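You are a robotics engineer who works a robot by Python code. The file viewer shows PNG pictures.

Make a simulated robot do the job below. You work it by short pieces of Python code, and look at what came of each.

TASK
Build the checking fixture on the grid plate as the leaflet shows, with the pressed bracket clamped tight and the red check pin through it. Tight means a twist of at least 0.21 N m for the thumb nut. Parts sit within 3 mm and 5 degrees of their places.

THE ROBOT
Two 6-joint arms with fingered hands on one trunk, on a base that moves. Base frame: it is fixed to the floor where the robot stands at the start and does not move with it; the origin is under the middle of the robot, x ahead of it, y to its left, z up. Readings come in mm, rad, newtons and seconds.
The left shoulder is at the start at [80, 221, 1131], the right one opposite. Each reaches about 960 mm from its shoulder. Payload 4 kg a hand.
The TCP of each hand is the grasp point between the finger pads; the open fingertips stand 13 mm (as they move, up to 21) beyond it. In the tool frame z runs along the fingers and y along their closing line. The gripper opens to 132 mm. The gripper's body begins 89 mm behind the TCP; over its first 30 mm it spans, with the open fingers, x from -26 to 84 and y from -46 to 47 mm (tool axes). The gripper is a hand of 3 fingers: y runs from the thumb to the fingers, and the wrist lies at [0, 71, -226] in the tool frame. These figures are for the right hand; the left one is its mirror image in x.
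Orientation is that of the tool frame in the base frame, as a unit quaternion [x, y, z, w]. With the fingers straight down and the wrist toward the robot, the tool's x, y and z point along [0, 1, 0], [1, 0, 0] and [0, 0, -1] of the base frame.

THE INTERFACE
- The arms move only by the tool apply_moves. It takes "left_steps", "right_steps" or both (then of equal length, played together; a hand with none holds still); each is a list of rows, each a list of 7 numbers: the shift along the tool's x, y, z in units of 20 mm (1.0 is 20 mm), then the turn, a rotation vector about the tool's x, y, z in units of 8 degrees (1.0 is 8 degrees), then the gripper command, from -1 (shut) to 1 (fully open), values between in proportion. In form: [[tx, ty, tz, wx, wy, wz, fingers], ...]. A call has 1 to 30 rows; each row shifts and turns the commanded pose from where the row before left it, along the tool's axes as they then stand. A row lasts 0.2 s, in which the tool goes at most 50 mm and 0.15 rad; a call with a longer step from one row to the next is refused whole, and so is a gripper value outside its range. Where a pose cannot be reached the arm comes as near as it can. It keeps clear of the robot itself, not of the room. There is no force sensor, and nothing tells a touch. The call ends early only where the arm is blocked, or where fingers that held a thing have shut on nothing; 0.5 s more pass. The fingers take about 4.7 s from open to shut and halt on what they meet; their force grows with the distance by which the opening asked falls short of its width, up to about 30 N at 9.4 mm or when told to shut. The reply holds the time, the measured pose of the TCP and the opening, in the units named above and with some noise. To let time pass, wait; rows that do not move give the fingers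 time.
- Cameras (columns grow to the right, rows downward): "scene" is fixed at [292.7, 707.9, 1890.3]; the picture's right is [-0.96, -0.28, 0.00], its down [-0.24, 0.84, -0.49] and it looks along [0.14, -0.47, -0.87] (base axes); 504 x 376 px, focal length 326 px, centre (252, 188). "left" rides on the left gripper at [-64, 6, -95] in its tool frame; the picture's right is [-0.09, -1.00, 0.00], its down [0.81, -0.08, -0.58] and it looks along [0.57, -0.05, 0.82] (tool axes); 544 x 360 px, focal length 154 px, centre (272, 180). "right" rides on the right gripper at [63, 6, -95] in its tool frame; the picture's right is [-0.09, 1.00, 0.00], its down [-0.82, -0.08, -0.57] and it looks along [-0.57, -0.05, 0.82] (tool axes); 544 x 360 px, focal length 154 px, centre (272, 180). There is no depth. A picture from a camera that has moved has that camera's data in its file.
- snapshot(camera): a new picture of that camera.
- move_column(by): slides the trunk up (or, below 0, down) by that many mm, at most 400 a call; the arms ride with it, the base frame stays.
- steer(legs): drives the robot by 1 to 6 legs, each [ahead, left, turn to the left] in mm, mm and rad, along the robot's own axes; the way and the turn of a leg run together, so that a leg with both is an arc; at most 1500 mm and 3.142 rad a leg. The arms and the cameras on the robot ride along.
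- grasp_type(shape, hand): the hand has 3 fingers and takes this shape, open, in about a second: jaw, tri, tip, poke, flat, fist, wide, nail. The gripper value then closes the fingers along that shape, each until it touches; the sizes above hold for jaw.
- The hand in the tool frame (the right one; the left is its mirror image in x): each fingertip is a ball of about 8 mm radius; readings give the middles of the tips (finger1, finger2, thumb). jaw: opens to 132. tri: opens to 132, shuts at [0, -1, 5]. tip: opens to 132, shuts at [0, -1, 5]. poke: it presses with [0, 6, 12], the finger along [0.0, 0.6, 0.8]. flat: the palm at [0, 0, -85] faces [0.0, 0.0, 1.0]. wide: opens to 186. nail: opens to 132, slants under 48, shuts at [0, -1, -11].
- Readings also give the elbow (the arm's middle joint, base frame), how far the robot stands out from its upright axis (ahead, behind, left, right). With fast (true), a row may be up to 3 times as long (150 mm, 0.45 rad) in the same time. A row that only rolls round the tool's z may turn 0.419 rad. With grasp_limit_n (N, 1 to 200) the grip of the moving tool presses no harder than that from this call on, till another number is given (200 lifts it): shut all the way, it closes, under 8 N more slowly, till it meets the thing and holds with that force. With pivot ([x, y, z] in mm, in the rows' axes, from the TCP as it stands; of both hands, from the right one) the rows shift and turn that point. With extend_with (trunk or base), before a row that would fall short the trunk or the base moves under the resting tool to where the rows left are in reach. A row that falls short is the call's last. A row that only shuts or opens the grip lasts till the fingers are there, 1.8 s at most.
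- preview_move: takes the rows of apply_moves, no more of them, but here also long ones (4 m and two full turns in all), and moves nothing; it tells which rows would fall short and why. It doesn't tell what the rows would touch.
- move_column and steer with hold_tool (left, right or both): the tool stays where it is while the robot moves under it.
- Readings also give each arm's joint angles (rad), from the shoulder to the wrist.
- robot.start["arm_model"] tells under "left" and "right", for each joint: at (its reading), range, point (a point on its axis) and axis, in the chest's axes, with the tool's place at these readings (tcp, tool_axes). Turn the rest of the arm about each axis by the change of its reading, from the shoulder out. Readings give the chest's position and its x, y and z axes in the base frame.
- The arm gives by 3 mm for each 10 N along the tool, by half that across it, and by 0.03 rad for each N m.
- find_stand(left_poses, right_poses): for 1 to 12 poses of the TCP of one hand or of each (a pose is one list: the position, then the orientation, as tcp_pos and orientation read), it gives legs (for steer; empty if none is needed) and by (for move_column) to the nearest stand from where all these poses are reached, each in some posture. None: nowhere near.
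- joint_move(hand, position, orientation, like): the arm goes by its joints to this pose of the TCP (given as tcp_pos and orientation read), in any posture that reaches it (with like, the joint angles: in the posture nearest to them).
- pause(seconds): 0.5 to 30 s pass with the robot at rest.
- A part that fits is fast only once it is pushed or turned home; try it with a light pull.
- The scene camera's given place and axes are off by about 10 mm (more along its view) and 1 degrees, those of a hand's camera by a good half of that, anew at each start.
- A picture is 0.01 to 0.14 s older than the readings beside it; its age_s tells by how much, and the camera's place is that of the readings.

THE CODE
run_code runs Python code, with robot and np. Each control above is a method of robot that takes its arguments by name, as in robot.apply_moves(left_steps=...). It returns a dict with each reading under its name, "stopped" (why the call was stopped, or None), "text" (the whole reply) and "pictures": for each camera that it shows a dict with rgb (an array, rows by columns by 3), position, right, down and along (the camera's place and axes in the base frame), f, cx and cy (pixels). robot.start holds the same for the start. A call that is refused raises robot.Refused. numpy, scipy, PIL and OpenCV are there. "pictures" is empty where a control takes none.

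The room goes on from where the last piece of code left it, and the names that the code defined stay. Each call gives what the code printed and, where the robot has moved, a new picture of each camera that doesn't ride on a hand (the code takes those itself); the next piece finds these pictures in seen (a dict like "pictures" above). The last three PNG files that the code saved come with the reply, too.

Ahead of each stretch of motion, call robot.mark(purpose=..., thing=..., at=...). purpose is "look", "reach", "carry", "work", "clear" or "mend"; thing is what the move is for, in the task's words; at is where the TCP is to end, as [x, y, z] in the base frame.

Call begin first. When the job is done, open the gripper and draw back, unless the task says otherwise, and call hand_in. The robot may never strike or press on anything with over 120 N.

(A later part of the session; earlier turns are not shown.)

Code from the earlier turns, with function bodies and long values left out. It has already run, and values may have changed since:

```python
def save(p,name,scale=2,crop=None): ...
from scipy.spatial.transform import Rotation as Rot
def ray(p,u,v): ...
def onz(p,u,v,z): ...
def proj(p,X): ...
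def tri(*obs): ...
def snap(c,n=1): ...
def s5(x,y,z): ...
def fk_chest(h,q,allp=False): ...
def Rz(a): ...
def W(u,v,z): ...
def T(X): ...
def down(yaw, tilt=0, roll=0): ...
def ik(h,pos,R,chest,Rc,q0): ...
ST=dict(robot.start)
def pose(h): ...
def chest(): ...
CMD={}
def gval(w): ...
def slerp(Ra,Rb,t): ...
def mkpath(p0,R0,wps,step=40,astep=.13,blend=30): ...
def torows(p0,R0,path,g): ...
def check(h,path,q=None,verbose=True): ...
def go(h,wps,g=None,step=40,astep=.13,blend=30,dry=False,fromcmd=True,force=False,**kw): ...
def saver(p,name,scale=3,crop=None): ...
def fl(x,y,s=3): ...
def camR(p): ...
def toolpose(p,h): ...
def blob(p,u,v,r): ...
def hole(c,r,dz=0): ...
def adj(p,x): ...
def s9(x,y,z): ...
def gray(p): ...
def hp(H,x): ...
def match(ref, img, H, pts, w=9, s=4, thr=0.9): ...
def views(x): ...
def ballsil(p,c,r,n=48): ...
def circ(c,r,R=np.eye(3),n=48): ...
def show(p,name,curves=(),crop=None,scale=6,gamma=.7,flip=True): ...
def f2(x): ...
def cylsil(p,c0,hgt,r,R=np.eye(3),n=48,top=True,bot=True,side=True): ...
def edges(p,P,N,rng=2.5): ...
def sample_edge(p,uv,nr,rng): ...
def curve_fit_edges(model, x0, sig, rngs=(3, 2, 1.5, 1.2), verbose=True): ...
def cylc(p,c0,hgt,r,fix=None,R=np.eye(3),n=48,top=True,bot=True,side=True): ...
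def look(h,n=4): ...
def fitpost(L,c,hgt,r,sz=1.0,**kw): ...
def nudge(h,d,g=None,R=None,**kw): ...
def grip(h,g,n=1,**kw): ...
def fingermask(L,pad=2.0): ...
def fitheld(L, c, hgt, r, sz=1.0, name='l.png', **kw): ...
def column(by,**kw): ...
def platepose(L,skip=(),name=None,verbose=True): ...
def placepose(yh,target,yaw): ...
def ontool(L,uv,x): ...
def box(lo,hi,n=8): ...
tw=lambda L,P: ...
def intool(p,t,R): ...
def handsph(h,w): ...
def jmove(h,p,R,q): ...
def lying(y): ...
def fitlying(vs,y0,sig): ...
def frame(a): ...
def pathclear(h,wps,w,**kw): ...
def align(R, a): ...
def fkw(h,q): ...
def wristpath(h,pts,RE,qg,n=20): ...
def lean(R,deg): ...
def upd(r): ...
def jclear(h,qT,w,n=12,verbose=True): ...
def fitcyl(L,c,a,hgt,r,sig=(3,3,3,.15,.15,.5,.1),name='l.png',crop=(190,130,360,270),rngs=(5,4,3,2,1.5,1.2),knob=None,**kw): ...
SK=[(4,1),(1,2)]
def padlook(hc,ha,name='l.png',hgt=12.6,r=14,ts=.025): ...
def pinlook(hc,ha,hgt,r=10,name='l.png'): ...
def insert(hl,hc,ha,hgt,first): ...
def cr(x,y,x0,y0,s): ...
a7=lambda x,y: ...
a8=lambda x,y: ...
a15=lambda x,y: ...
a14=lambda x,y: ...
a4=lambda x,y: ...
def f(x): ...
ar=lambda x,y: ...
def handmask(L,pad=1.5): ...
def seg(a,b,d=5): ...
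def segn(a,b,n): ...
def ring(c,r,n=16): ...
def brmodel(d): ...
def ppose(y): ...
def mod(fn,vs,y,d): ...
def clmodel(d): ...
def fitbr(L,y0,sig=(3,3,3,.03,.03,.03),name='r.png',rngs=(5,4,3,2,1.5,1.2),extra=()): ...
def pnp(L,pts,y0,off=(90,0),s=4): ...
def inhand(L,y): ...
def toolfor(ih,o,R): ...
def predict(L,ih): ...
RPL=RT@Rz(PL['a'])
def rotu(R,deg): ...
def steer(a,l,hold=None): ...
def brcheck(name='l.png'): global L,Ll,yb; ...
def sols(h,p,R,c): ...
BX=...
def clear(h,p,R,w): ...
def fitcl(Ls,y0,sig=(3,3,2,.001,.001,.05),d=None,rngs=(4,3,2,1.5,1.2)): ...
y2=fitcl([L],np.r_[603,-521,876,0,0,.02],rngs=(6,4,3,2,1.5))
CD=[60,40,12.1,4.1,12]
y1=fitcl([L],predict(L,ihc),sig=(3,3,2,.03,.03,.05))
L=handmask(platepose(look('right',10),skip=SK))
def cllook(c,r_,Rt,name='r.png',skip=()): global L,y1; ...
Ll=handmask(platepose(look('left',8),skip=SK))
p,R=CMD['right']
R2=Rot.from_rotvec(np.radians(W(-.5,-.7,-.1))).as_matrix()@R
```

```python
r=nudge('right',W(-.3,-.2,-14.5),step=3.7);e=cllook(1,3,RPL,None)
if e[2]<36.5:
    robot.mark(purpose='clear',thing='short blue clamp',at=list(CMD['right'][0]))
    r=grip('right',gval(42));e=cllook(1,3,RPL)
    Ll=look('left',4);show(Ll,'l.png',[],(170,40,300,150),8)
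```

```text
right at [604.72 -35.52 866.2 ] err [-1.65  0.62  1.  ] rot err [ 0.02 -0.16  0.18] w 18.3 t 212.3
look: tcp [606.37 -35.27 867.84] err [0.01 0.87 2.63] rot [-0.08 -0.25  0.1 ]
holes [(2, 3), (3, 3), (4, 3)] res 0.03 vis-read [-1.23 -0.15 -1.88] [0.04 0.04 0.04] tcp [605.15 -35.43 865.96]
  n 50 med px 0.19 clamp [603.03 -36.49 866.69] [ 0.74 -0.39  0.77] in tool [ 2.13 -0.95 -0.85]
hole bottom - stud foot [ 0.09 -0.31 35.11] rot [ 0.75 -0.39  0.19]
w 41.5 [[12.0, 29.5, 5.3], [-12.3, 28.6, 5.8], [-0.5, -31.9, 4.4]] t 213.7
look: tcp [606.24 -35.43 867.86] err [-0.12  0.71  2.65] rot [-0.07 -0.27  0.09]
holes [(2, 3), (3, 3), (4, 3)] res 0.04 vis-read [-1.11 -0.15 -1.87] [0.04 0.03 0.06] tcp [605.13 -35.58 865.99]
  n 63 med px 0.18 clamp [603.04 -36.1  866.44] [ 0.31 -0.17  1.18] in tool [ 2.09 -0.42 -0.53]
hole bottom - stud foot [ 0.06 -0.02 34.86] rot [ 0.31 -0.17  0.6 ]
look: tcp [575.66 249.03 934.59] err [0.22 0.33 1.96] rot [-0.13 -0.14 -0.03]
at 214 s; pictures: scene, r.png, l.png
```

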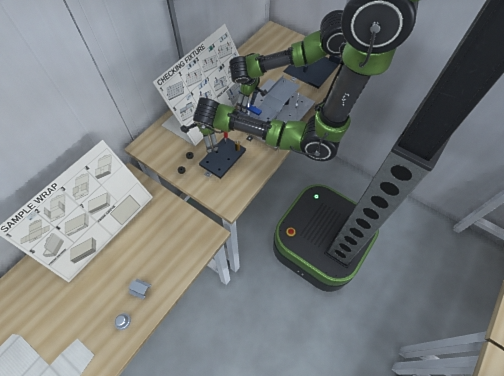

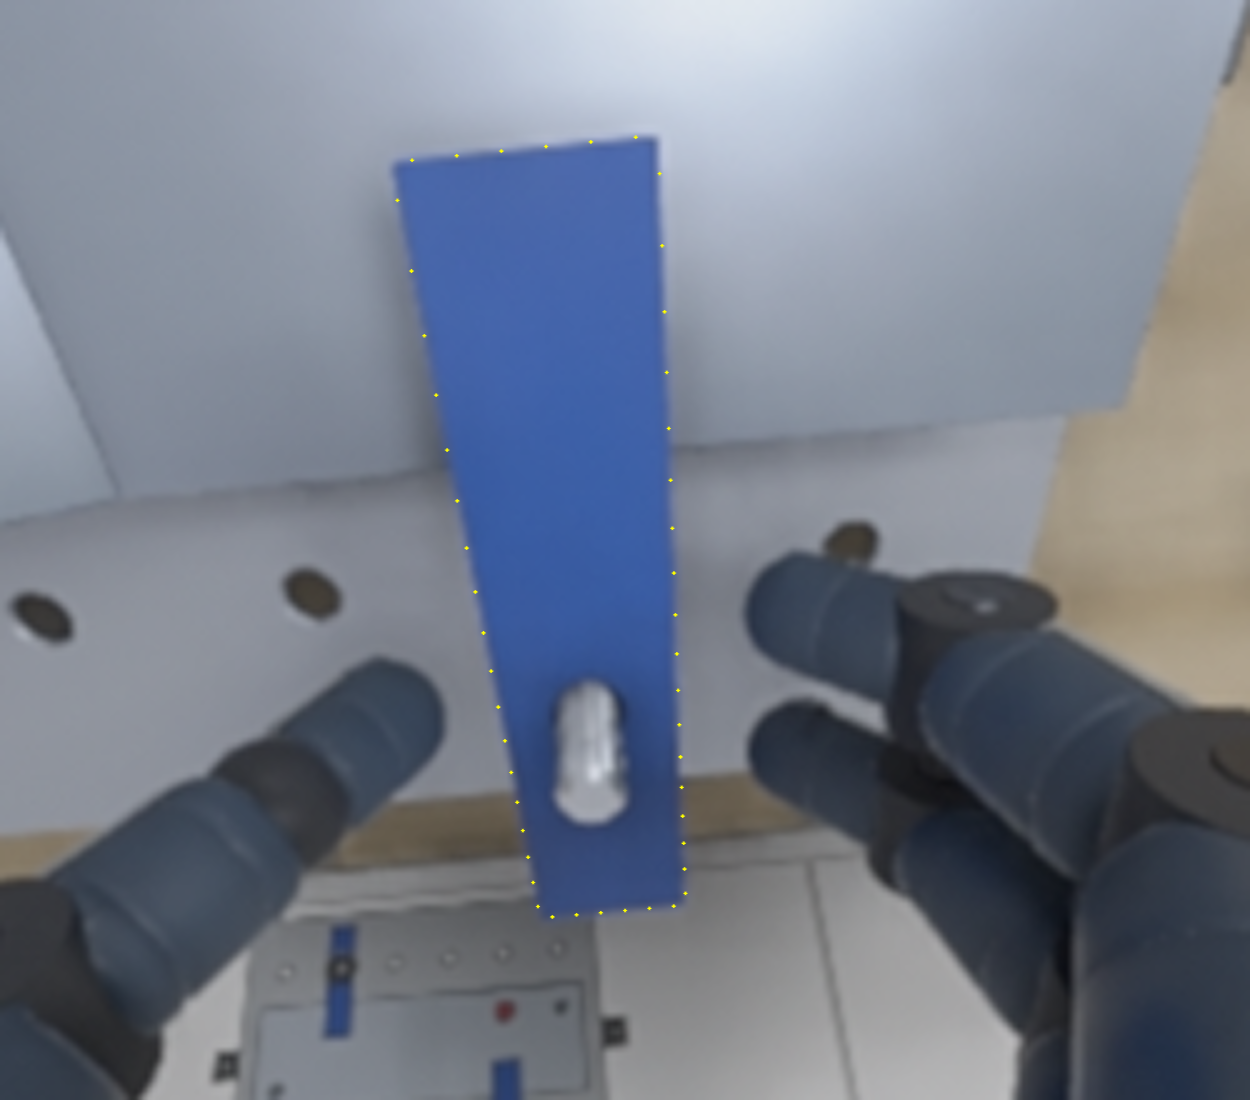

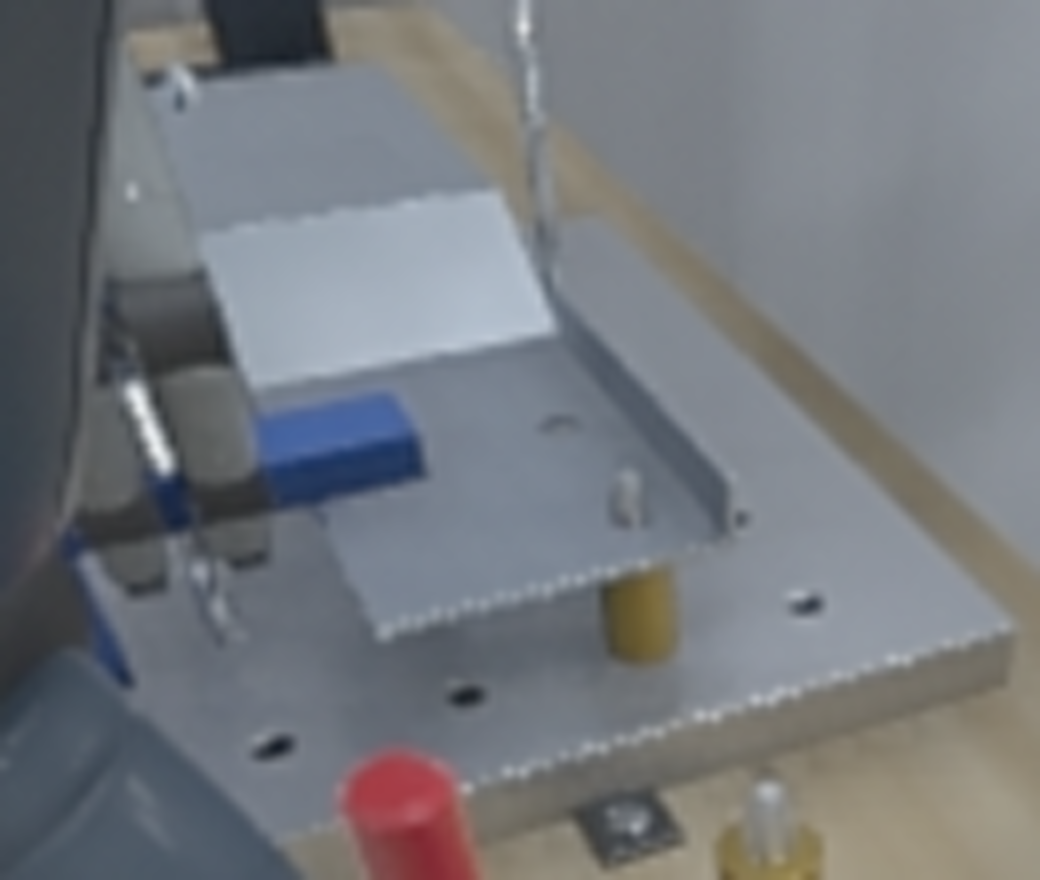

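```python
BX['c1']=([543,-48,820],[643,-24,866.5])
Rg=down(180.9,0,2.5);p,R=CMD['right']
wps=[(p+W(0,0,62),R),(W(607,-521.5,935),Rg),(W(607,-521.5,893),Rg)]
print(pathclear('right',wps,42,blend=28))
robot.mark(purpose='reach',thing='tall blue clamp',at=list(W(607,-521.5,874)))
r=go('right',wps,g=gval(44),step=42,blend=28)
L=handmask(look('right',4));y2=fitcl([L],y2)
show(L,'r.png',[mod(clmodel,[L],y2,CD)[0][1]],(120,0,420,330),3,flip=False,gamma=.8)
```

```text
{'s1': (16.3, 24), 'bl': (16.5, 12), 'c1': (8.4, 24), 'c2': (11.7, 24)}
right at [ 608.86 -522.89  894.4 ] err [ 1.86 -1.39  1.4 ] rot err [0.38 0.14 0.1 ] w 42.5 t 217.6
look: tcp [ 608.77 -522.03  894.4 ] err [ 1.77 -0.53  1.4 ] rot [ 0.26 -0.06  0.16]
  n 68 med px 0.19 clamp [ 602.71 -521.36  875.71] [ 0.   -0.    0.67] in tool [ 6.08 -0.12 18.69]
at 218 s; pictures: scene, r.png
```

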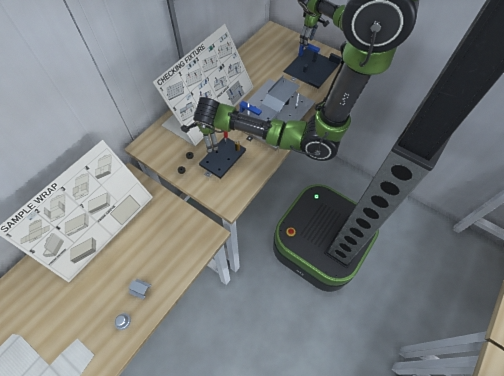

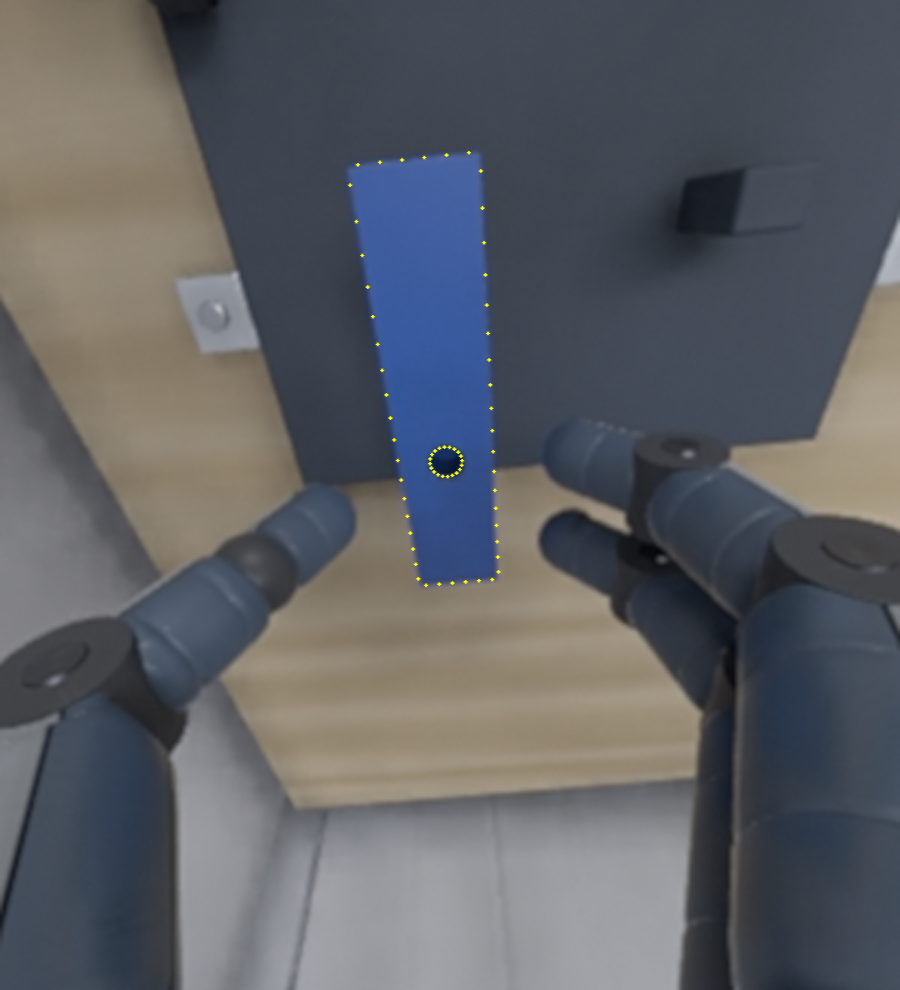

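```python
r=nudge('right',W(0,-.5,-20),step=10)
L=handmask(look('right',2));y2=fitcl([L],y2)
zt=(L['R'].T@(W(*y2[:3])-L['tcp']))
if -3<zt[2]<0 and abs(zt[1])<2.5:
    r=grip('right',-1,grasp_limit_n=12)
    L=handmask(look('right',4));y1=fitcl([L],y2,sig=(3,3,2,.01,.01,.05));ihc=inhand(L,y1)
    show(L,'r.png',[mod(clmodel,[L],y1,CD)[0][1]],(120,0,420,330),3,flip=False,gamma=.8)
    RC2=RPL@Rz(np.pi)
    pT,RTg=toolfor(ihc,hole(4,0,0),RC2);print(T(pT))
    p,R=CMD['right']
    wps=[(p+W(0,2,35),R),(W(600,-440,935),lean(down(90,0,2.5),-8)),(W(450,-290,945),down(8,0,2.5)),(pT+W(0,-25,116),RTg),(pT+W(0,0,106),RTg)]
    q=ST['right_joint angles']
    for p_,R_ in mkpath(p,R,wps,25,.13,25):
        q,e,m=ik('right',p_,R_,*chest(),q);print(T(p_),q,m)
```

```text
right at [ 607.89 -524.63  873.2 ] err [ 0.89 -2.63  0.2 ] rot err [0.38 0.14 0.1 ] w 42.5 t 218.6
look: tcp [ 609.72 -523.8   873.82] err [ 2.72 -1.8   0.82] rot [0.4  0.01 0.21]
  n 68 med px 0.15 clamp [ 602.84 -521.7   875.69] [ 0.   -0.    0.62] in tool [ 6.84  2.32 -1.76]
w 19.0 [[12.5, 19.6, 4.9], [-11.1, 18.2, 6.1], [0.7, -16.4, 4.2]] t 220.2
look: tcp [ 609.48 -523.53  873.55] err [ 2.48 -1.53  0.55] rot [ 0.43 -0.02  0.21]
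  n 57 med px 0.11 clamp [ 602.67 -522.19  875.98] [-0.11 -0.1  -0.13] in tool [ 6.78  1.59 -2.35]
[ 447.72 -186.29  817.14]
[ 606.91 -519.58  897.53] [ 0.4   0.33  0.    1.08 -0.65 -1.19 -1.81] 0.82
[ 606.52 -514.56  908.84] [ 0.39  0.33  0.    1.12 -0.64 -1.28 -1.74] 0.73
[ 605.98 -508.38  911.92] [ 0.38  0.33  0.    1.12 -0.64 -1.36 -1.63] 0.64
[ 605.42 -501.92  914.1 ] [ 0.37  0.34  0.    1.11 -0.63 -1.44 -1.52] 0.56
[ 604.85 -495.45  916.28] [ 0.36  0.35  0.    1.11 -0.62 -1.52 -1.41] 0.49
[ 604.29 -488.99  918.47] [ 0.36  0.35  0.    1.11 -0.59 -1.59 -1.3 ] 0.41
[ 603.72 -482.53  920.65] [ 0.35  0.36  0.    1.11 -0.56 -1.67 -1.19] 0.34
[ 603.16 -476.06  922.83] [ 0.35  0.36  0.    1.11 -0.52 -1.73 -1.08] 0.27
[ 602.59 -469.6   925.01] [ 0.35  0.36  0.    1.12 -0.48 -1.8  -0.96] 0.21
[ 602.02 -463.14  927.19] [ 0.35  0.36  0.    1.13 -0.42 -1.86 -0.85] 0.15
[ 601.46 -456.67  929.37] [ 0.34  0.36  0.    1.14 -0.37 -1.91 -0.72] 0.1
[ 600.89 -450.21  931.55] [ 0.34  0.36  0.    1.16 -0.3  -1.95 -0.6 ] 0.05
[ 598.98 -443.01  933.6 ] [ 0.34  0.34  0.    1.18 -0.23 -1.99 -0.47] 0.01
[ 592.37 -433.28  935.18] [ 0.34  0.32  0.    1.22 -0.16 -2.04 -0.33] -0.03
[ 580.93 -420.93  936.27] [ 0.34  0.28  0.    1.27 -0.08 -2.08 -0.18] -0.08
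[ 567.51 -407.51  937.17] [ 0.33  0.24  0.    1.33  0.   -2.12 -0.03] -0.11
[ 554.08 -394.08  938.06] [ 0.32  0.2   0.    1.39  0.09 -2.14  0.13] -0.13
[ 540.66 -380.66  938.96] [ 0.32  0.15  0.    1.45  0.18 -2.15  0.29] -0.14
[ 527.24 -367.24  939.85] [ 0.31  0.11  0.    1.51  0.27 -2.15  0.45] -0.14
[ 513.82 -353.82  940.75] [ 0.31  0.06  0.    1.57  0.35 -2.13  0.61] -0.12
[ 500.39 -340.39  941.64] [ 0.3   0.01  0.    1.62  0.43 -2.09  0.77] -0.09
[ 486.97 -326.97  942.54] [ 0.29 -0.04  0.    1.68  0.49 -2.05  0.91] -0.04
[ 473.55 -313.55  943.43] [ 0.28 -0.09  0.    1.73  0.55 -1.99  1.06] 0.01
[ 460.92 -299.77  944.09] [ 0.27 -0.14  0.    1.79  0.6  -1.93  1.19] 0.08
[ 452.16 -282.41  943.32] [ 0.24 -0.18  0.    1.82  0.63 -1.85  1.31] 0.16
[ 449.08 -258.18  940.21] [ 0.16 -0.21  0.    1.84  0.64 -1.77  1.4 ] 0.23
[ 448.37 -233.75  936.5 ] [ 0.08 -0.23  0.    1.84  0.64 -1.69  1.48] 0.31
[ 447.87 -209.62  931.18] [-0.   -0.23  0.    1.83  0.64 -1.61  1.56] 0.4
[ 447.72 -186.29  923.14] [-0.08 -0.23  0.    1.81  0.64 -1.55  1.61] 0.46
at 220 s; pictures: scene, r.png
```

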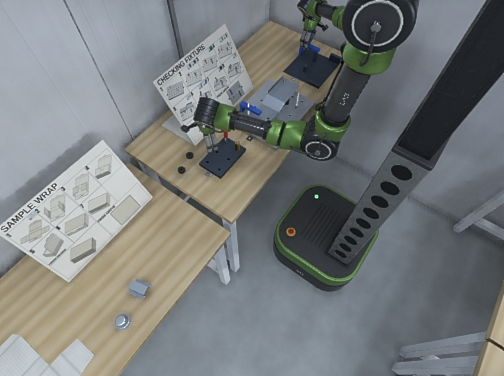

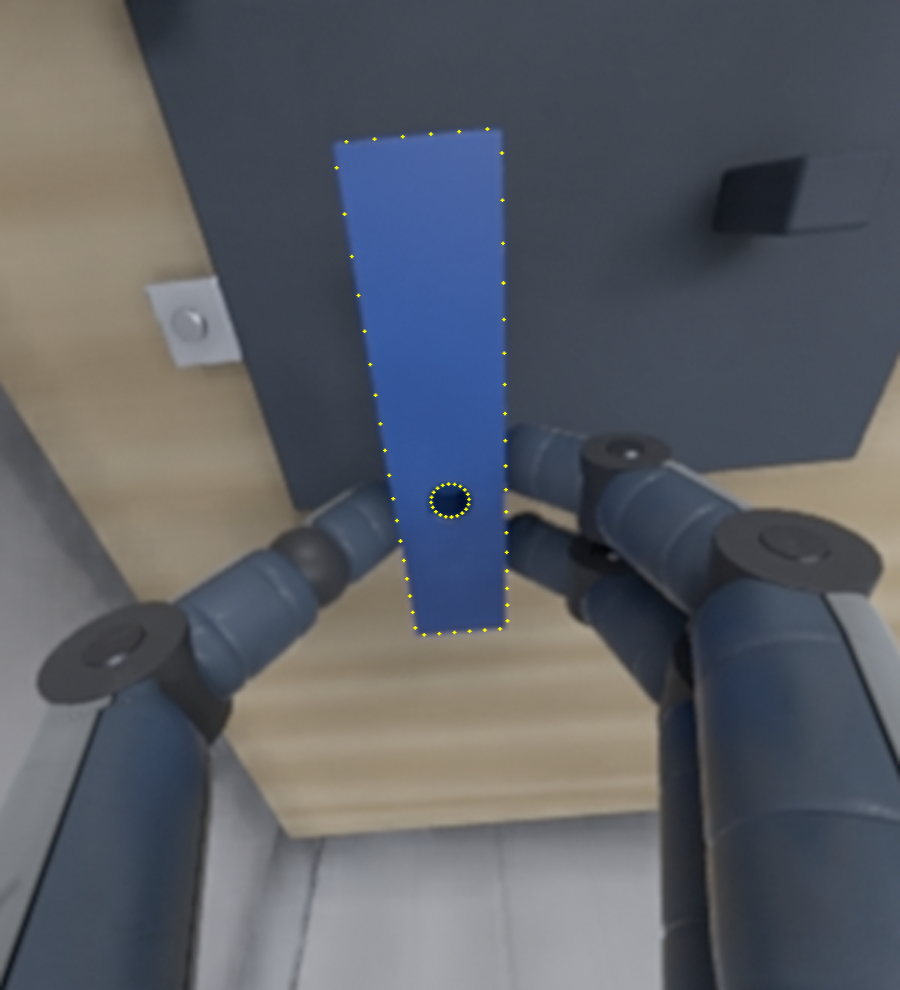

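```python
wps=[(p+W(0,2,38),R),(W(603,-445,938),lean(down(70,0,2.5),-15)),(W(452,-290,947),down(3,0,2.5)),(pT+W(0,-30,120),RTg),(pT+W(0,0,108),RTg)]
path=mkpath(p,R,wps,25,.14,22);print(check('right',path))
robot.mark(purpose='carry',thing='tall blue clamp',at=list(pT+W(0,0,71)))
r=go('right',wps,step=25,astep=.14,blend=22);print(ST['right_fingertips'])
e=cllook(4,0,RC2)
Ll=handmask(platepose(look('left',4),skip=SK));show(Ll,'l.png',[np.vstack([circ(hole(4,0,z),4,n=4)[0] for z in(0,89.4)]),mod(clmodel,[L],y1,CD)[0][1][::3]],(210,5,300,95),10)
```

```text
plan 29 rows; margin -0.05 err 0 q [-0.08 -0.23  0.    1.81  0.64 -1.55  1.61]
(-0.05, 0, array([-0.08, -0.23,  0.  ,  1.81,  0.64, -1.55,  1.61]))
Traceback (most recent call last):
  File "code123", line 4, in <module>
    r=go('right',wps,step=25,astep=.14,blend=22);print(ST['right_fingertips'])
  File "code7", line 44, in go
    if not force: assert w>0.02 and e<.01,(w,e,q)
                         ^^^^^^^^^^^^^^^^
AssertionError: (-0.05, 0, array([-0.08, -0.23,  0.  ,  1.81,  0.64, -1.55,  1.61]))
at 220 s; pictures: none, as the robot has not moved
```

```python
wps=[(p+W(0,2,38),R),(W(612,-460,932),lean(down(80,0,2.5),-13)),(W(565,-400,942),lean(down(38,0,2.5),-14)),(W(452,-285,947),down(2,0,2.5)),(pT+W(0,-30,120),RTg),(pT+W(0,0,108),RTg)]
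path=mkpath(p,R,wps,25,.14,22);print(check('right',path))
r=go('right',wps,step=25,astep=.14,blend=22);print(ST['right_fingertips'])
e=cllook(4,0,RC2)
Ll=handmask(platepose(look('left',4),skip=SK));show(Ll,'l.png',[np.vstack([circ(hole(4,0,z),4,n=4)[0] for z in(0,89.4)]),mod(clmodel,[L],y1,CD)[0][1][::3]],(210,5,300,95),10)
```

```text
plan 30 rows; margin -0.01 err 0 q [-0.08 -0.23  0.    1.81  0.64 -1.55  1.61]
(-0.01, 0, array([-0.08, -0.23,  0.  ,  1.81,  0.64, -1.55,  1.61]))
Traceback (most recent call last):
  File "code124", line 3, in <module>
    r=go('right',wps,step=25,astep=.14,blend=22);print(ST['right_fingertips'])
  File "code7", line 44, in go
    if not force: assert w>0.02 and e<.01,(w,e,q)
                         ^^^^^^^^^^^^^^^^
AssertionError: (-0.01, 0, array([-0.08, -0.23,  0.  ,  1.81,  0.64, -1.55,  1.61]))
at 220 s; pictures: none, as the robot has not moved
```

```python
wps=[(p+W(0,2,38),R),(W(615,-462,930),lean(down(80,0,2.5),-18)),(W(570,-405,940),lean(down(38,0,2.5),-19)),(W(452,-285,947),down(2,0,2.5)),(pT+W(0,-30,120),RTg),(pT+W(0,0,108),RTg)]
path=mkpath(p,R,wps,26,.145,22);print(check('right',path))
r=go('right',wps,step=26,astep=.145,blend=22);print(ST['right_fingertips'])
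e=cllook(4,0,RC2)
Ll=handmask(platepose(look('left',4),skip=SK));show(Ll,'l.png',[np.vstack([circ(hole(4,0,z),4,n=4)[0] for z in(0,89.4)]),mod(clmodel,[L],y1,CD)[0][1][::3]],(210,5,300,95),10)
```

```text
plan 29 rows; margin 0.06 err 0 q [-0.08 -0.23  0.    1.81  0.64 -1.55  1.61]
(0.06, 0, array([-0.08, -0.23,  0.  ,  1.81,  0.64, -1.55,  1.61]))
right at [ 446.03 -188.09  924.3 ] err [-1.69 -1.8  -0.84] rot err [0.15 0.08 0.35] w 18.4 t 226.7
[[12.5, 19.6, 4.9], [-11.1, 18.2, 6.1], [-0.6, -18.1, 3.8]]
look: tcp [ 448.78 -188.5   923.97] err [ 1.06 -2.21 -1.17] rot [0.21 0.12 0.16]
holes [(0, 0), (1, 0), (2, 0), (3, 0), (5, 0)] res 0.11 vis-read [-1.03  0.9  -0.47] [-0.03 -0.01  0.13] tcp [ 447.75 -187.6   923.49]
  n 56 med px 0.2 clamp [ 454.4  -188.07  925.83] [  -1.09    0.28 -179.98] in tool [ 6.63  0.8  -2.31]
hole bottom - stud foot [-0.29 -0.5  94.25] rot [ 0.17  0.69 -0.57]
look: tcp [576.08 249.41 934.28] err [0.64 0.72 1.65] rot [-0.07 -0.04 -0.1 ]
holes [(0, 0), (0, 3)] res 0.04 vis-read [-0.76  0.14 -0.9 ] [ 0.05 -0.05  0.03] tcp [575.32 249.56 933.38]
at 227 s; pictures: scene, r.png, l.png
```

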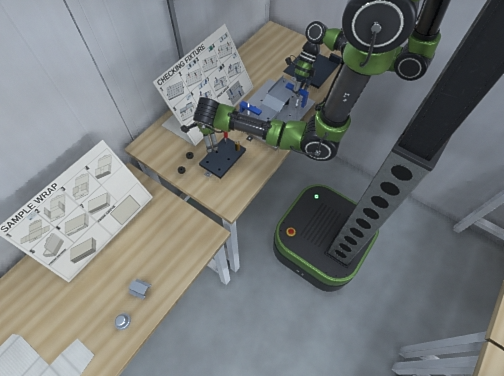

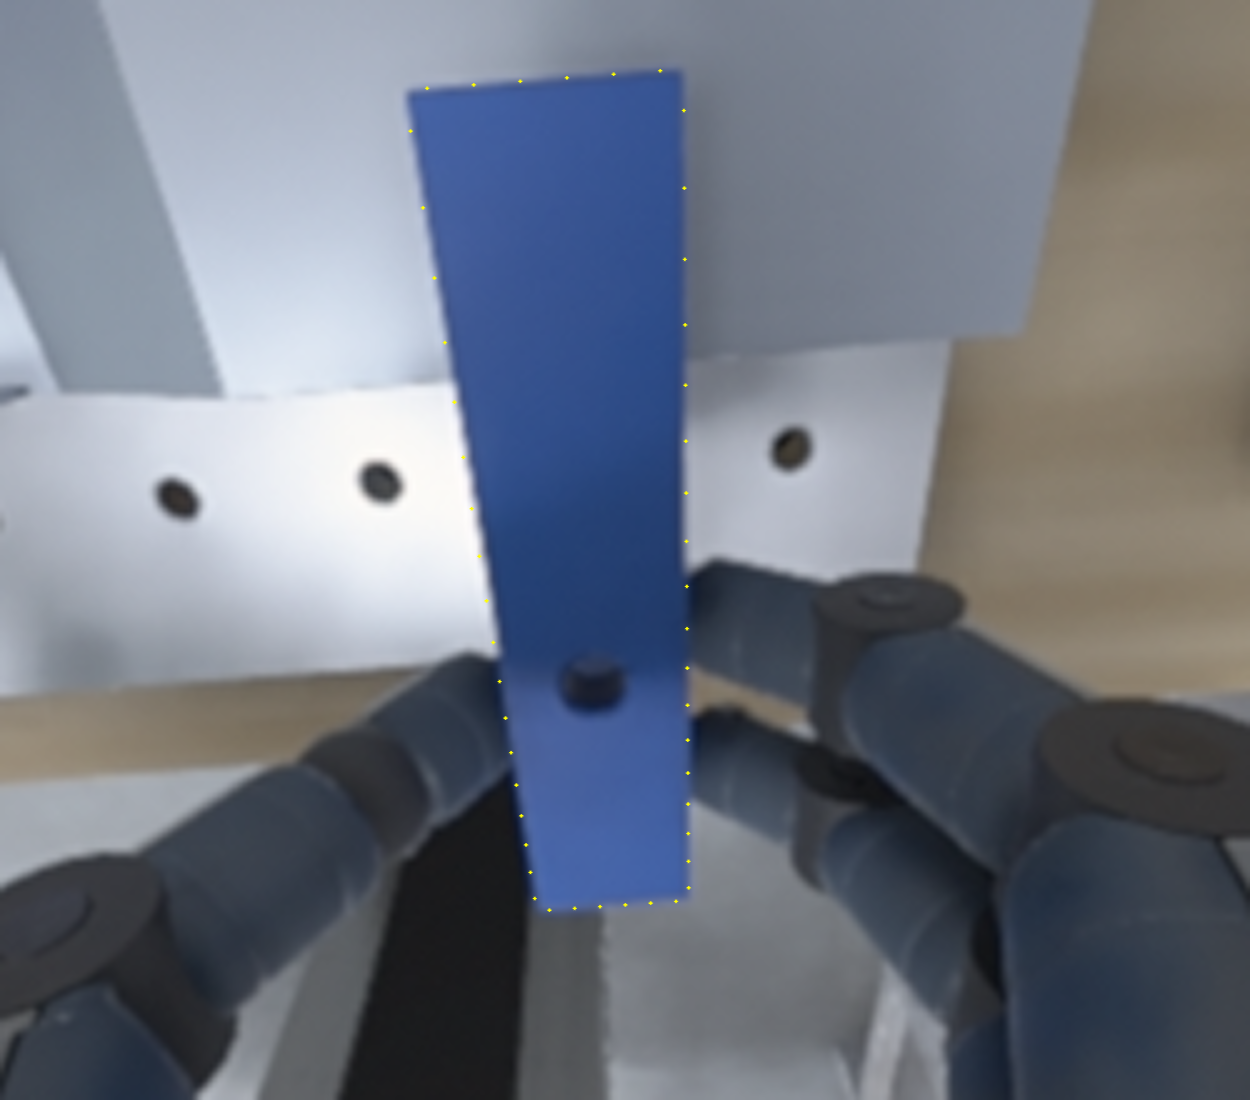

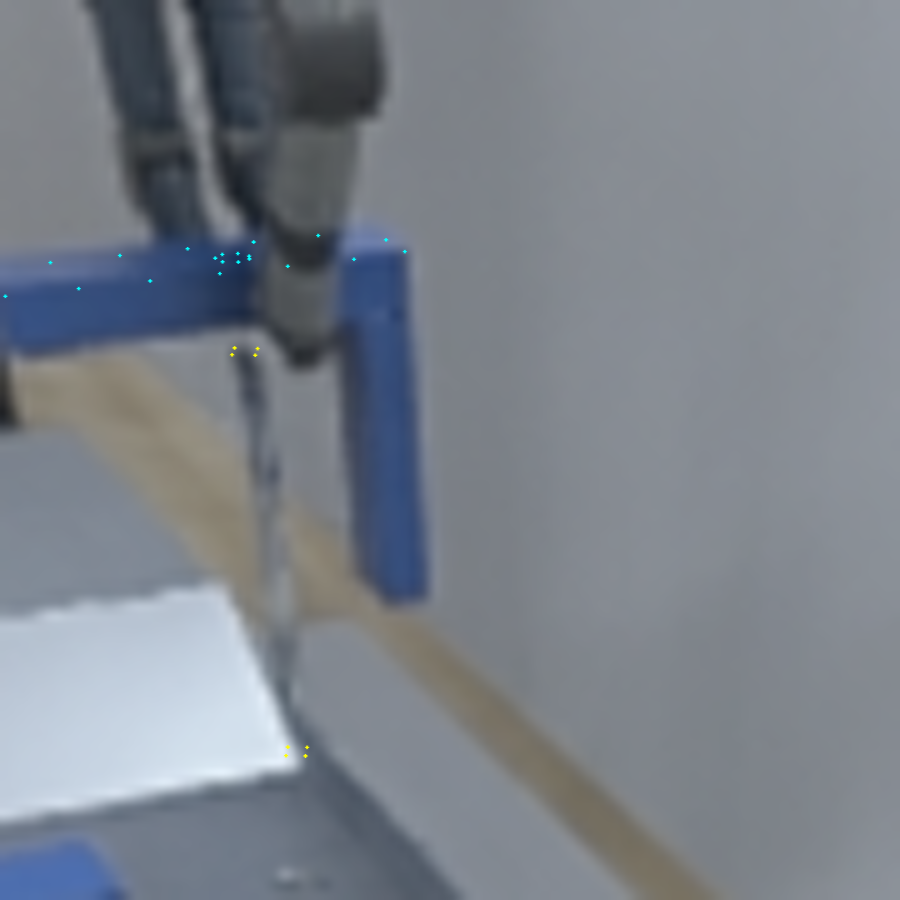

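```python
ihc=inhand(L,y1)
p,R=CMD['right'];R2=Rot.from_rotvec(np.radians(W(0,-.5,.8))).as_matrix()@R
r=go('right',[(p+W(0.2,-.3,-3.5),R2)]);e=cllook(4,0,RC2,None)
```

```text
right at [ 448.12 -188.29  919.4 ] err [ 0.2  -1.7  -2.24] rot err [0.25 0.03 0.02] w 18.4 t 227.3
look: tcp [ 447.72 -187.02  919.86] err [-0.2  -0.44 -1.78] rot [ 0.23  0.07 -0.2 ]
holes [(0, 0), (1, 0), (2, 0), (3, 0), (5, 0)] res 0.08 vis-read [ 0.86 -0.57 -0.27] [0.04 0.05 0.09] tcp [ 448.59 -187.6   919.59]
  n 56 med px 0.21 clamp [ 455.32 -188.    921.63] [  -0.51    0.28 -179.53] in tool [ 6.72  0.78 -1.94]
hole bottom - stud foot [ 0.71 -0.43 90.05] rot [ 0.18  0.33 -0.11]
at 227 s; pictures: scene
```

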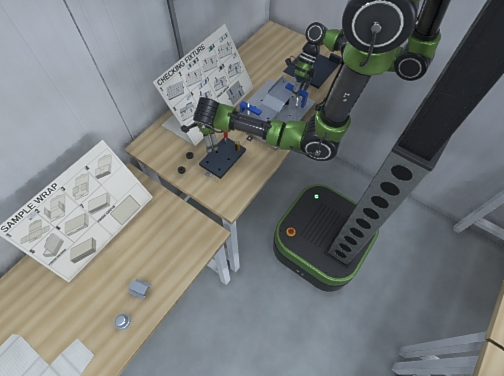

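```python
p,R=CMD['right']
r=go('right',[(p+W(-.6,.4,-.3),R),(p+W(-.6,.4,-5.5),R)],step=1.6,blend=0);print(ST['right_fingertips']);e=cllook(4,0,RC2)
```

```text
right at [ 446.41 -187.1   917.3 ] err [-0.91 -0.91  1.16] rot err [0.25 0.03 0.02] w 18.4 t 228.4
[[12.5, 19.6, 4.9], [-11.1, 18.2, 6.1], [-0.6, -18.1, 3.8]]
look: tcp [ 448.17 -185.8   917.56] err [0.85 0.39 1.42] rot [ 0.24  0.16 -0.13]
holes [(0, 0), (1, 0), (2, 0), (3, 0), (5, 0)] res 0.1 vis-read [ 0.18 -0.85 -1.24] [0.02 0.07 0.2 ] tcp [ 448.35 -186.65  916.32]
  n 55 med px 0.25 clamp [ 454.99 -187.08  918.46] [  -0.64    0.22 -179.53] in tool [ 6.63  0.81 -2.05]
hole bottom - stud foot [ 0.36  0.48 86.88] rot [ 0.14  0.41 -0.11]
at 228 s; pictures: scene, r.png
```

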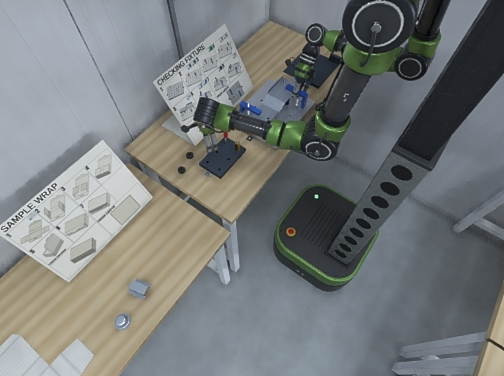

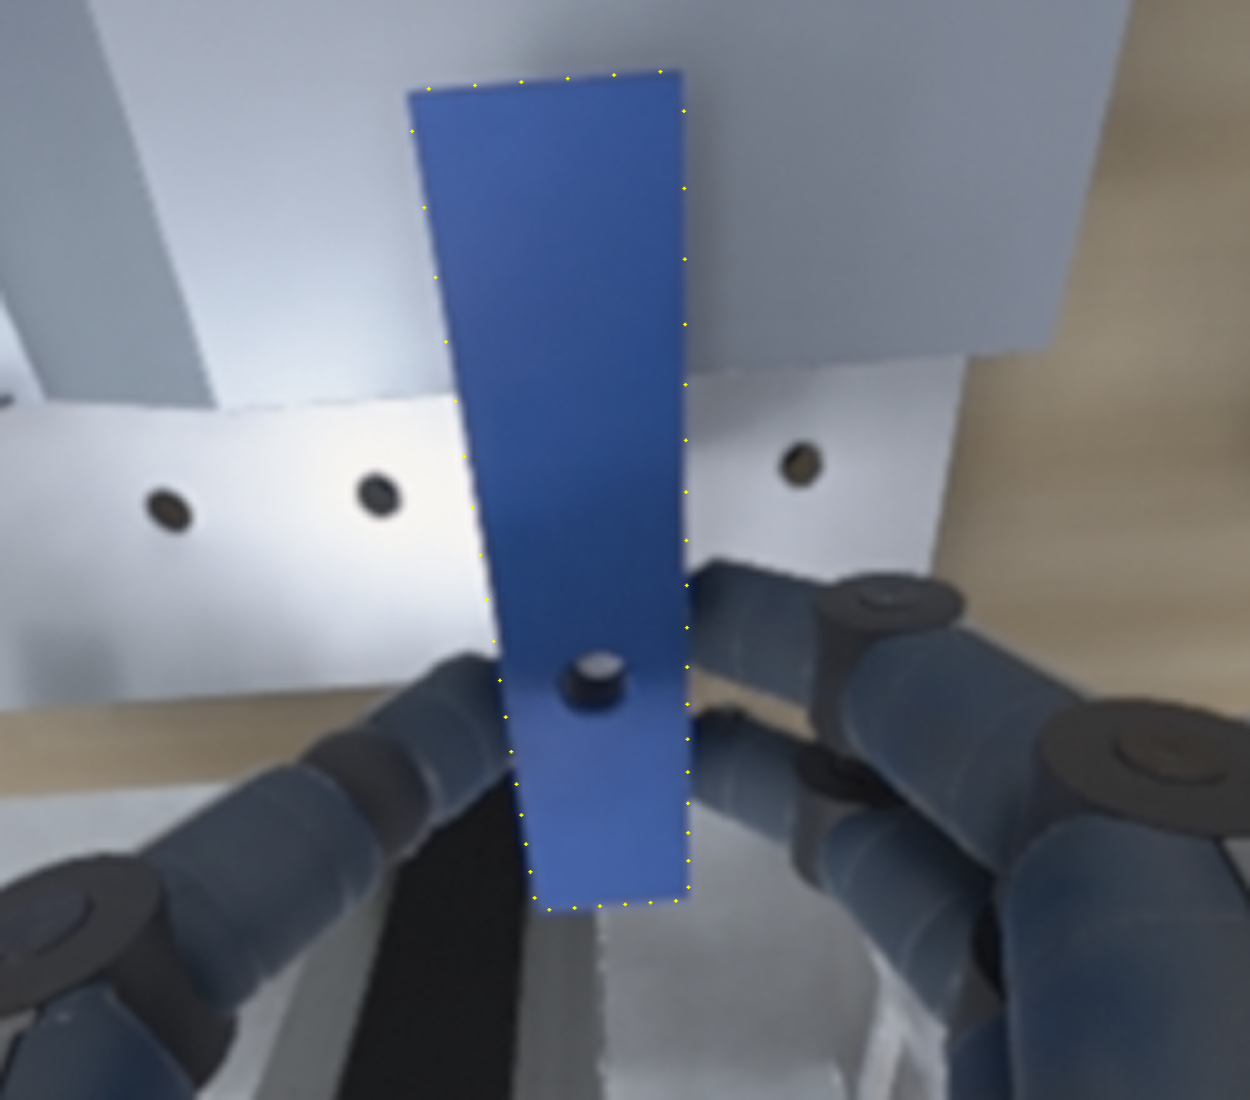

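```python
r=nudge('right',W(-.2,-.3,-12),step=3);e=cllook(4,0,RC2,None)
if e[2]<77 and np.hypot(*e[:2])<1.2:
    r=nudge('right',W(-e[0]*.6,-e[1]*.6,58.9-e[2]),step=4);e=cllook(4,0,RC2,None)
    if e[2]<60.3:
        robot.mark(purpose='clear',thing='tall blue clamp',at=list(CMD['right'][0]))
        r=grip('right',gval(42))
e=cllook(4,0,RC2)
Ll=look('left',4);show(Ll,'l.png',[],(170,20,300,150),8)
```

```text
right at [ 448.54 -187.39  907.3 ] err [ 1.42 -0.9   3.16] rot err [0.25 0.03 0.02] w 18.5 t 229.8
look: tcp [ 449.76 -185.82  904.95] err [2.64 0.67 0.81] rot [ 0.18 -0.03 -0.17]
holes [(0, 0), (1, 0), (2, 0), (3, 0), (5, 0)] res 0.13 vis-read [-1.51 -1.24  0.66] [-0.05  0.01  0.19] tcp [ 448.24 -187.05  905.61]
  n 51 med px 0.25 clamp [ 454.72 -187.34  908.19] [   0.15    0.12 -179.34] in tool [ 6.49  0.68 -2.49]
hole bottom - stud foot [ 0.2   0.21 76.61] rot [ 0.08 -0.1   0.08]
right at [ 447.48 -185.65  888.6 ] err [0.48 0.96 2.17] rot err [ 0.27 -0.08  0.26] w 18.5 t 231.1
look: tcp [ 448.25 -184.75  889.93] err [1.26 1.86 3.5 ] rot [0.11 0.13 0.28]
holes [(0, 0), (1, 0), (2, 0), (3, 0)] res 0.17 vis-read [ 0.4  -1.64 -1.52] [0.03 0.08 0.02] tcp [ 448.65 -186.39  888.41]
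  n 48 med px 0.18 clamp [ 455.3  -187.05  890.87] [  -0.49    0.12 -179.15] in tool [ 6.62  1.12 -2.35]
hole bottom - stud foot [ 0.69  0.5  59.29] rot [0.07 0.31 0.27]
w 41.6 [[12.3, 28.7, 5.0], [-12.1, 28.5, 5.1], [0.8, -28.9, 4.1]] t 232.3
look: tcp [ 448.62 -185.4   888.87] err [1.62 1.21 2.44] rot [0.23 0.07 0.37]
holes [(0, 0), (1, 0), (2, 0), (3, 0), (5, 0)] res 0.17 vis-read [-0.16  0.09 -0.95] [0.01 0.06 0.2 ] tcp [ 448.46 -185.31  887.91]
  n 58 med px 0.17 clamp [ 454.93 -187.15  890.83] [  -0.51    0.2  -179.15] in tool [ 6.4   2.31 -2.75]
hole bottom - stud foot [ 0.32  0.4  59.25] rot [0.12 0.33 0.27]
look: tcp [576.03 249.6  934.38] err [0.59 0.9  1.74] rot [-0.07 -0.05 -0.09]
at 232 s; pictures: scene, r.png, l.png
```

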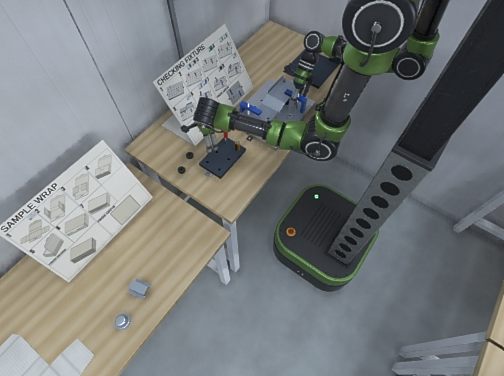

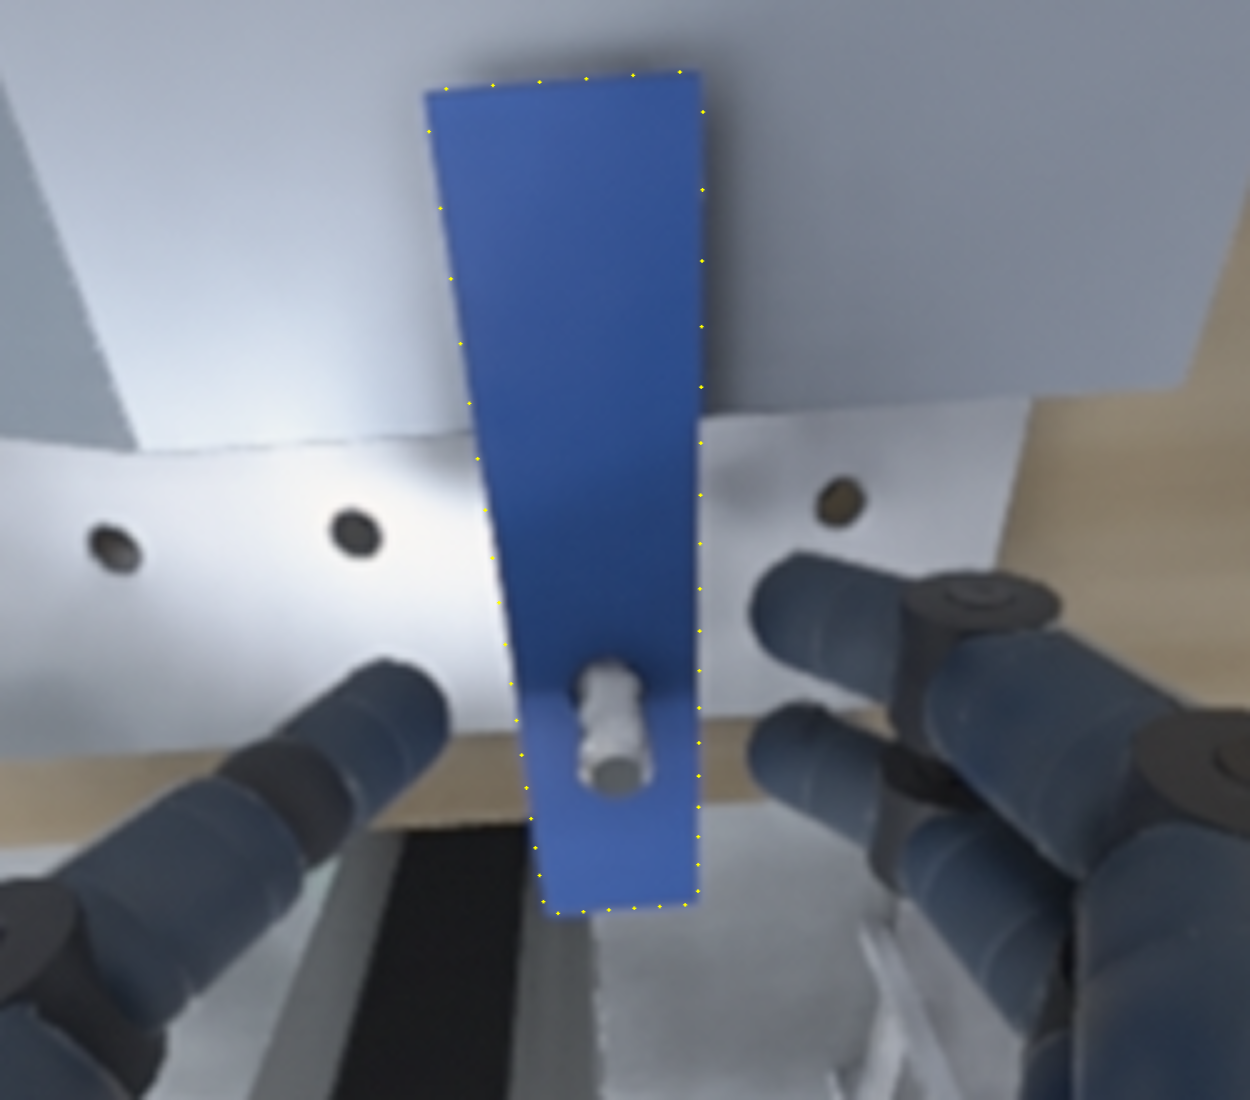

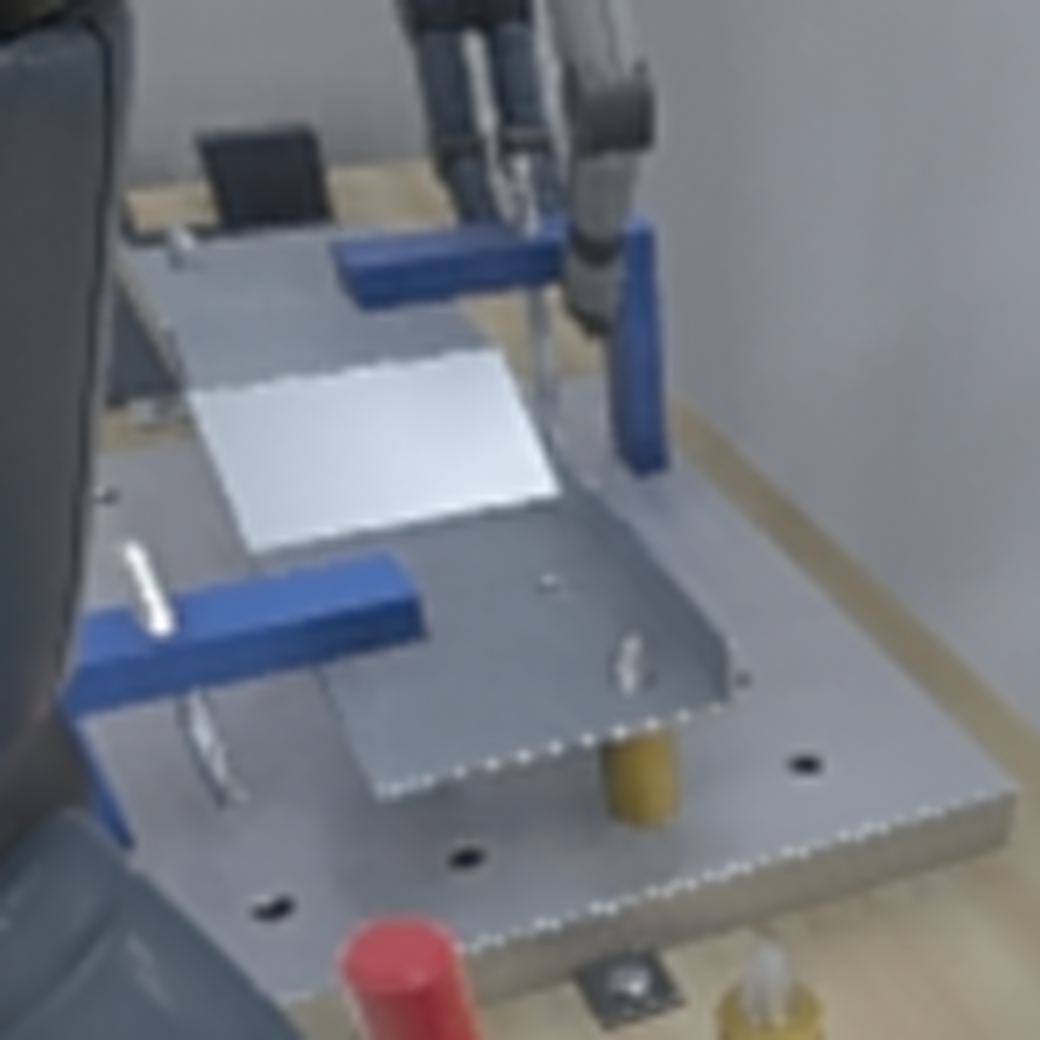

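```python
BX['c2']=([414,-200,820],[515,-175,890.7])
c0,Rc0=chest();print(T(c0),ST['left_joint angles'])
def yawscan(h,pp,c,q,yaws):
    out=[]
    for y in yaws:
        q2,e,m=ik(h,W(*pp),down(y),c,Rc0,q)
        if e<.002: q=q2
        out.append(f'{y}:{m if e<.002 else "X"}')
    return ' '.join(out)
qL=np.array(ST['left_joint angles'])
for ch in [(81,-44,1562),(81,-44,1585),(81,-44,1520)]:
    print('chest',ch)
    for nm,pp in [('n1',(667.8,279,817)),('n2',(646.4,351,817))]:
        print('  ',nm,yawscan('left',pp,W(*ch),qL,range(260,140,-15)))
    for nm,pp in [('s1hi',(602.6,-36,905)),('s1lo',(602.6,-36,883)),('s2hi',(454.5,-187.5,929)),('s2lo',(454.5,-187.5,907))]:
        print('  ',nm,yawscan('left',pp,W(*ch),qL,range(210,-140,-20)))
```

```text
[  79.03  -44.34 1563.8 ] [0.298, -0.016, 0.0, 1.621, 0.543, -1.175, 2.187]
chest (81, -44, 1562)
   n1 260:0.67 245:0.69 230:0.58 215:0.35 200:X 185:X 170:X 155:X
   n2 260:0.74 245:0.64 230:0.49 215:X 200:X 185:X 170:X 155:X
   s1hi 210:0.74 190:0.83 170:0.62 150:0.43 130:0.28 110:0.17 90:0.11 70:0.09 50:0.1 30:0.13 10:0.21 -10:0.34 -30:0.51 -50:0.71 -70:0.92 -90:0.54 -110:0.02 -130:-0.54
   s1lo 210:0.78 190:0.89 170:0.68 150:0.49 130:0.35 110:0.27 90:0.26 70:X 50:0.18 30:0.25 10:0.3 -10:0.41 -30:0.57 -50:0.77 -70:0.98 -90:0.58 -110:0.03 -130:-0.57
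   s2hi 210:0.1 190:0.58 170:0.81 150:0.59 130:0.39 110:0.21 90:0.06 70:-0.04 50:-0.09 30:-0.09 10:-0.05 -10:0.05 -30:0.19 -50:0.37 -70:0.58 -90:0.79 -110:0.62 -130:0.15
   s2lo 210:0.11 190:0.61 170:0.86 150:0.65 130:0.44 110:0.27 90:0.13 70:0.04 50:-0.0 30:-0.01 10:0.03 -10:0.12 -30:0.25 -50:0.43 -70:0.63 -90:0.84 -110:0.65 -130:0.16
chest (81, -44, 1585)
   n1 260:0.56 245:0.44 230:X 215:X 200:X 185:X 170:X 155:X
   n2 260:0.52 245:0.34 230:X 215:X 200:X 185:X 170:X 155:X
   s1hi 210:0.78 190:0.89 170:0.68 150:0.5 130:0.36 110:0.28 90:0.27 70:X 50:X 30:-0.09 10:-0.27 -10:-0.44 -30:-0.59 -50:-0.71 -70:-0.8 -90:-0.87 -110:-0.9 -130:-0.89
   s1lo 210:0.83 190:0.95 170:0.74 150:0.57 130:0.46 110:X 90:X 70:X 50:X 30:X 10:-0.03 -10:-0.29 -30:-0.46 -50:-0.6 -70:-0.71 -90:-0.77 -110:-0.8 -130:-0.79
   s2hi 210:0.12 190:0.62 170:0.86 150:0.65 130:0.45 110:0.27 90:0.13 70:0.04 50:-0.0 30:-0.0 10:0.04 -10:0.12 -30:0.26 -50:0.43 -70:0.63 -90:0.84 -110:0.65 -130:0.16
   s2lo 210:0.13 190:0.65 170:0.92 150:0.7 130:0.5 110:0.33 90:0.21 70:0.13 50:0.1 30:0.1 10:0.13 -10:0.2 -30:0.32 -50:0.49 -70:0.69 -90:0.85 -110:0.69 -130:0.18
chest (81, -44, 1520)
   n1 260:0.54 245:0.9 230:0.88 215:0.78 200:0.64 185:0.43 170:X 155:X
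   n2 260:0.75 245:0.93 230:0.84 215:0.72 200:0.55 185:X 170:X 155:X
   s1hi 210:0.67 190:0.73 170:0.52 150:0.32 130:0.15 110:0.02 90:-0.06 70:-0.1 50:-0.09 30:-0.03 10:0.07 -10:0.22 -30:0.41 -50:0.61 -70:0.82 -90:0.48 -110:0.0 -130:-0.5
   s1lo 210:0.7 190:0.78 170:0.57 150:0.38 130:0.21 110:0.09 90:0.02 70:-0.01 50:-0.0 30:0.05 10:0.14 -10:0.28 -30:0.46 -50:0.66 -70:0.87 -90:0.51 -110:0.01 -130:-0.52
   s2hi 210:0.08 190:0.52 170:0.7 150:0.5 130:0.29 110:0.1 90:-0.06 70:-0.17 50:-0.23 30:-0.23 10:-0.18 -10:-0.07 -30:0.09 -50:0.27 -70:0.48 -90:0.69 -110:0.56 -130:0.12
   s2lo 210:0.09 190:0.55 170:0.76 150:0.55 130:0.34 110:0.16 90:0.0 70:-0.1 50:-0.16 30:-0.16 10:-0.11 -10:-0.01 -30:0.14 -50:0.32 -70:0.53 -90:0.74 -110:0.59 -130:0.13
at 232 s; pictures: none, as the robot has not moved
```

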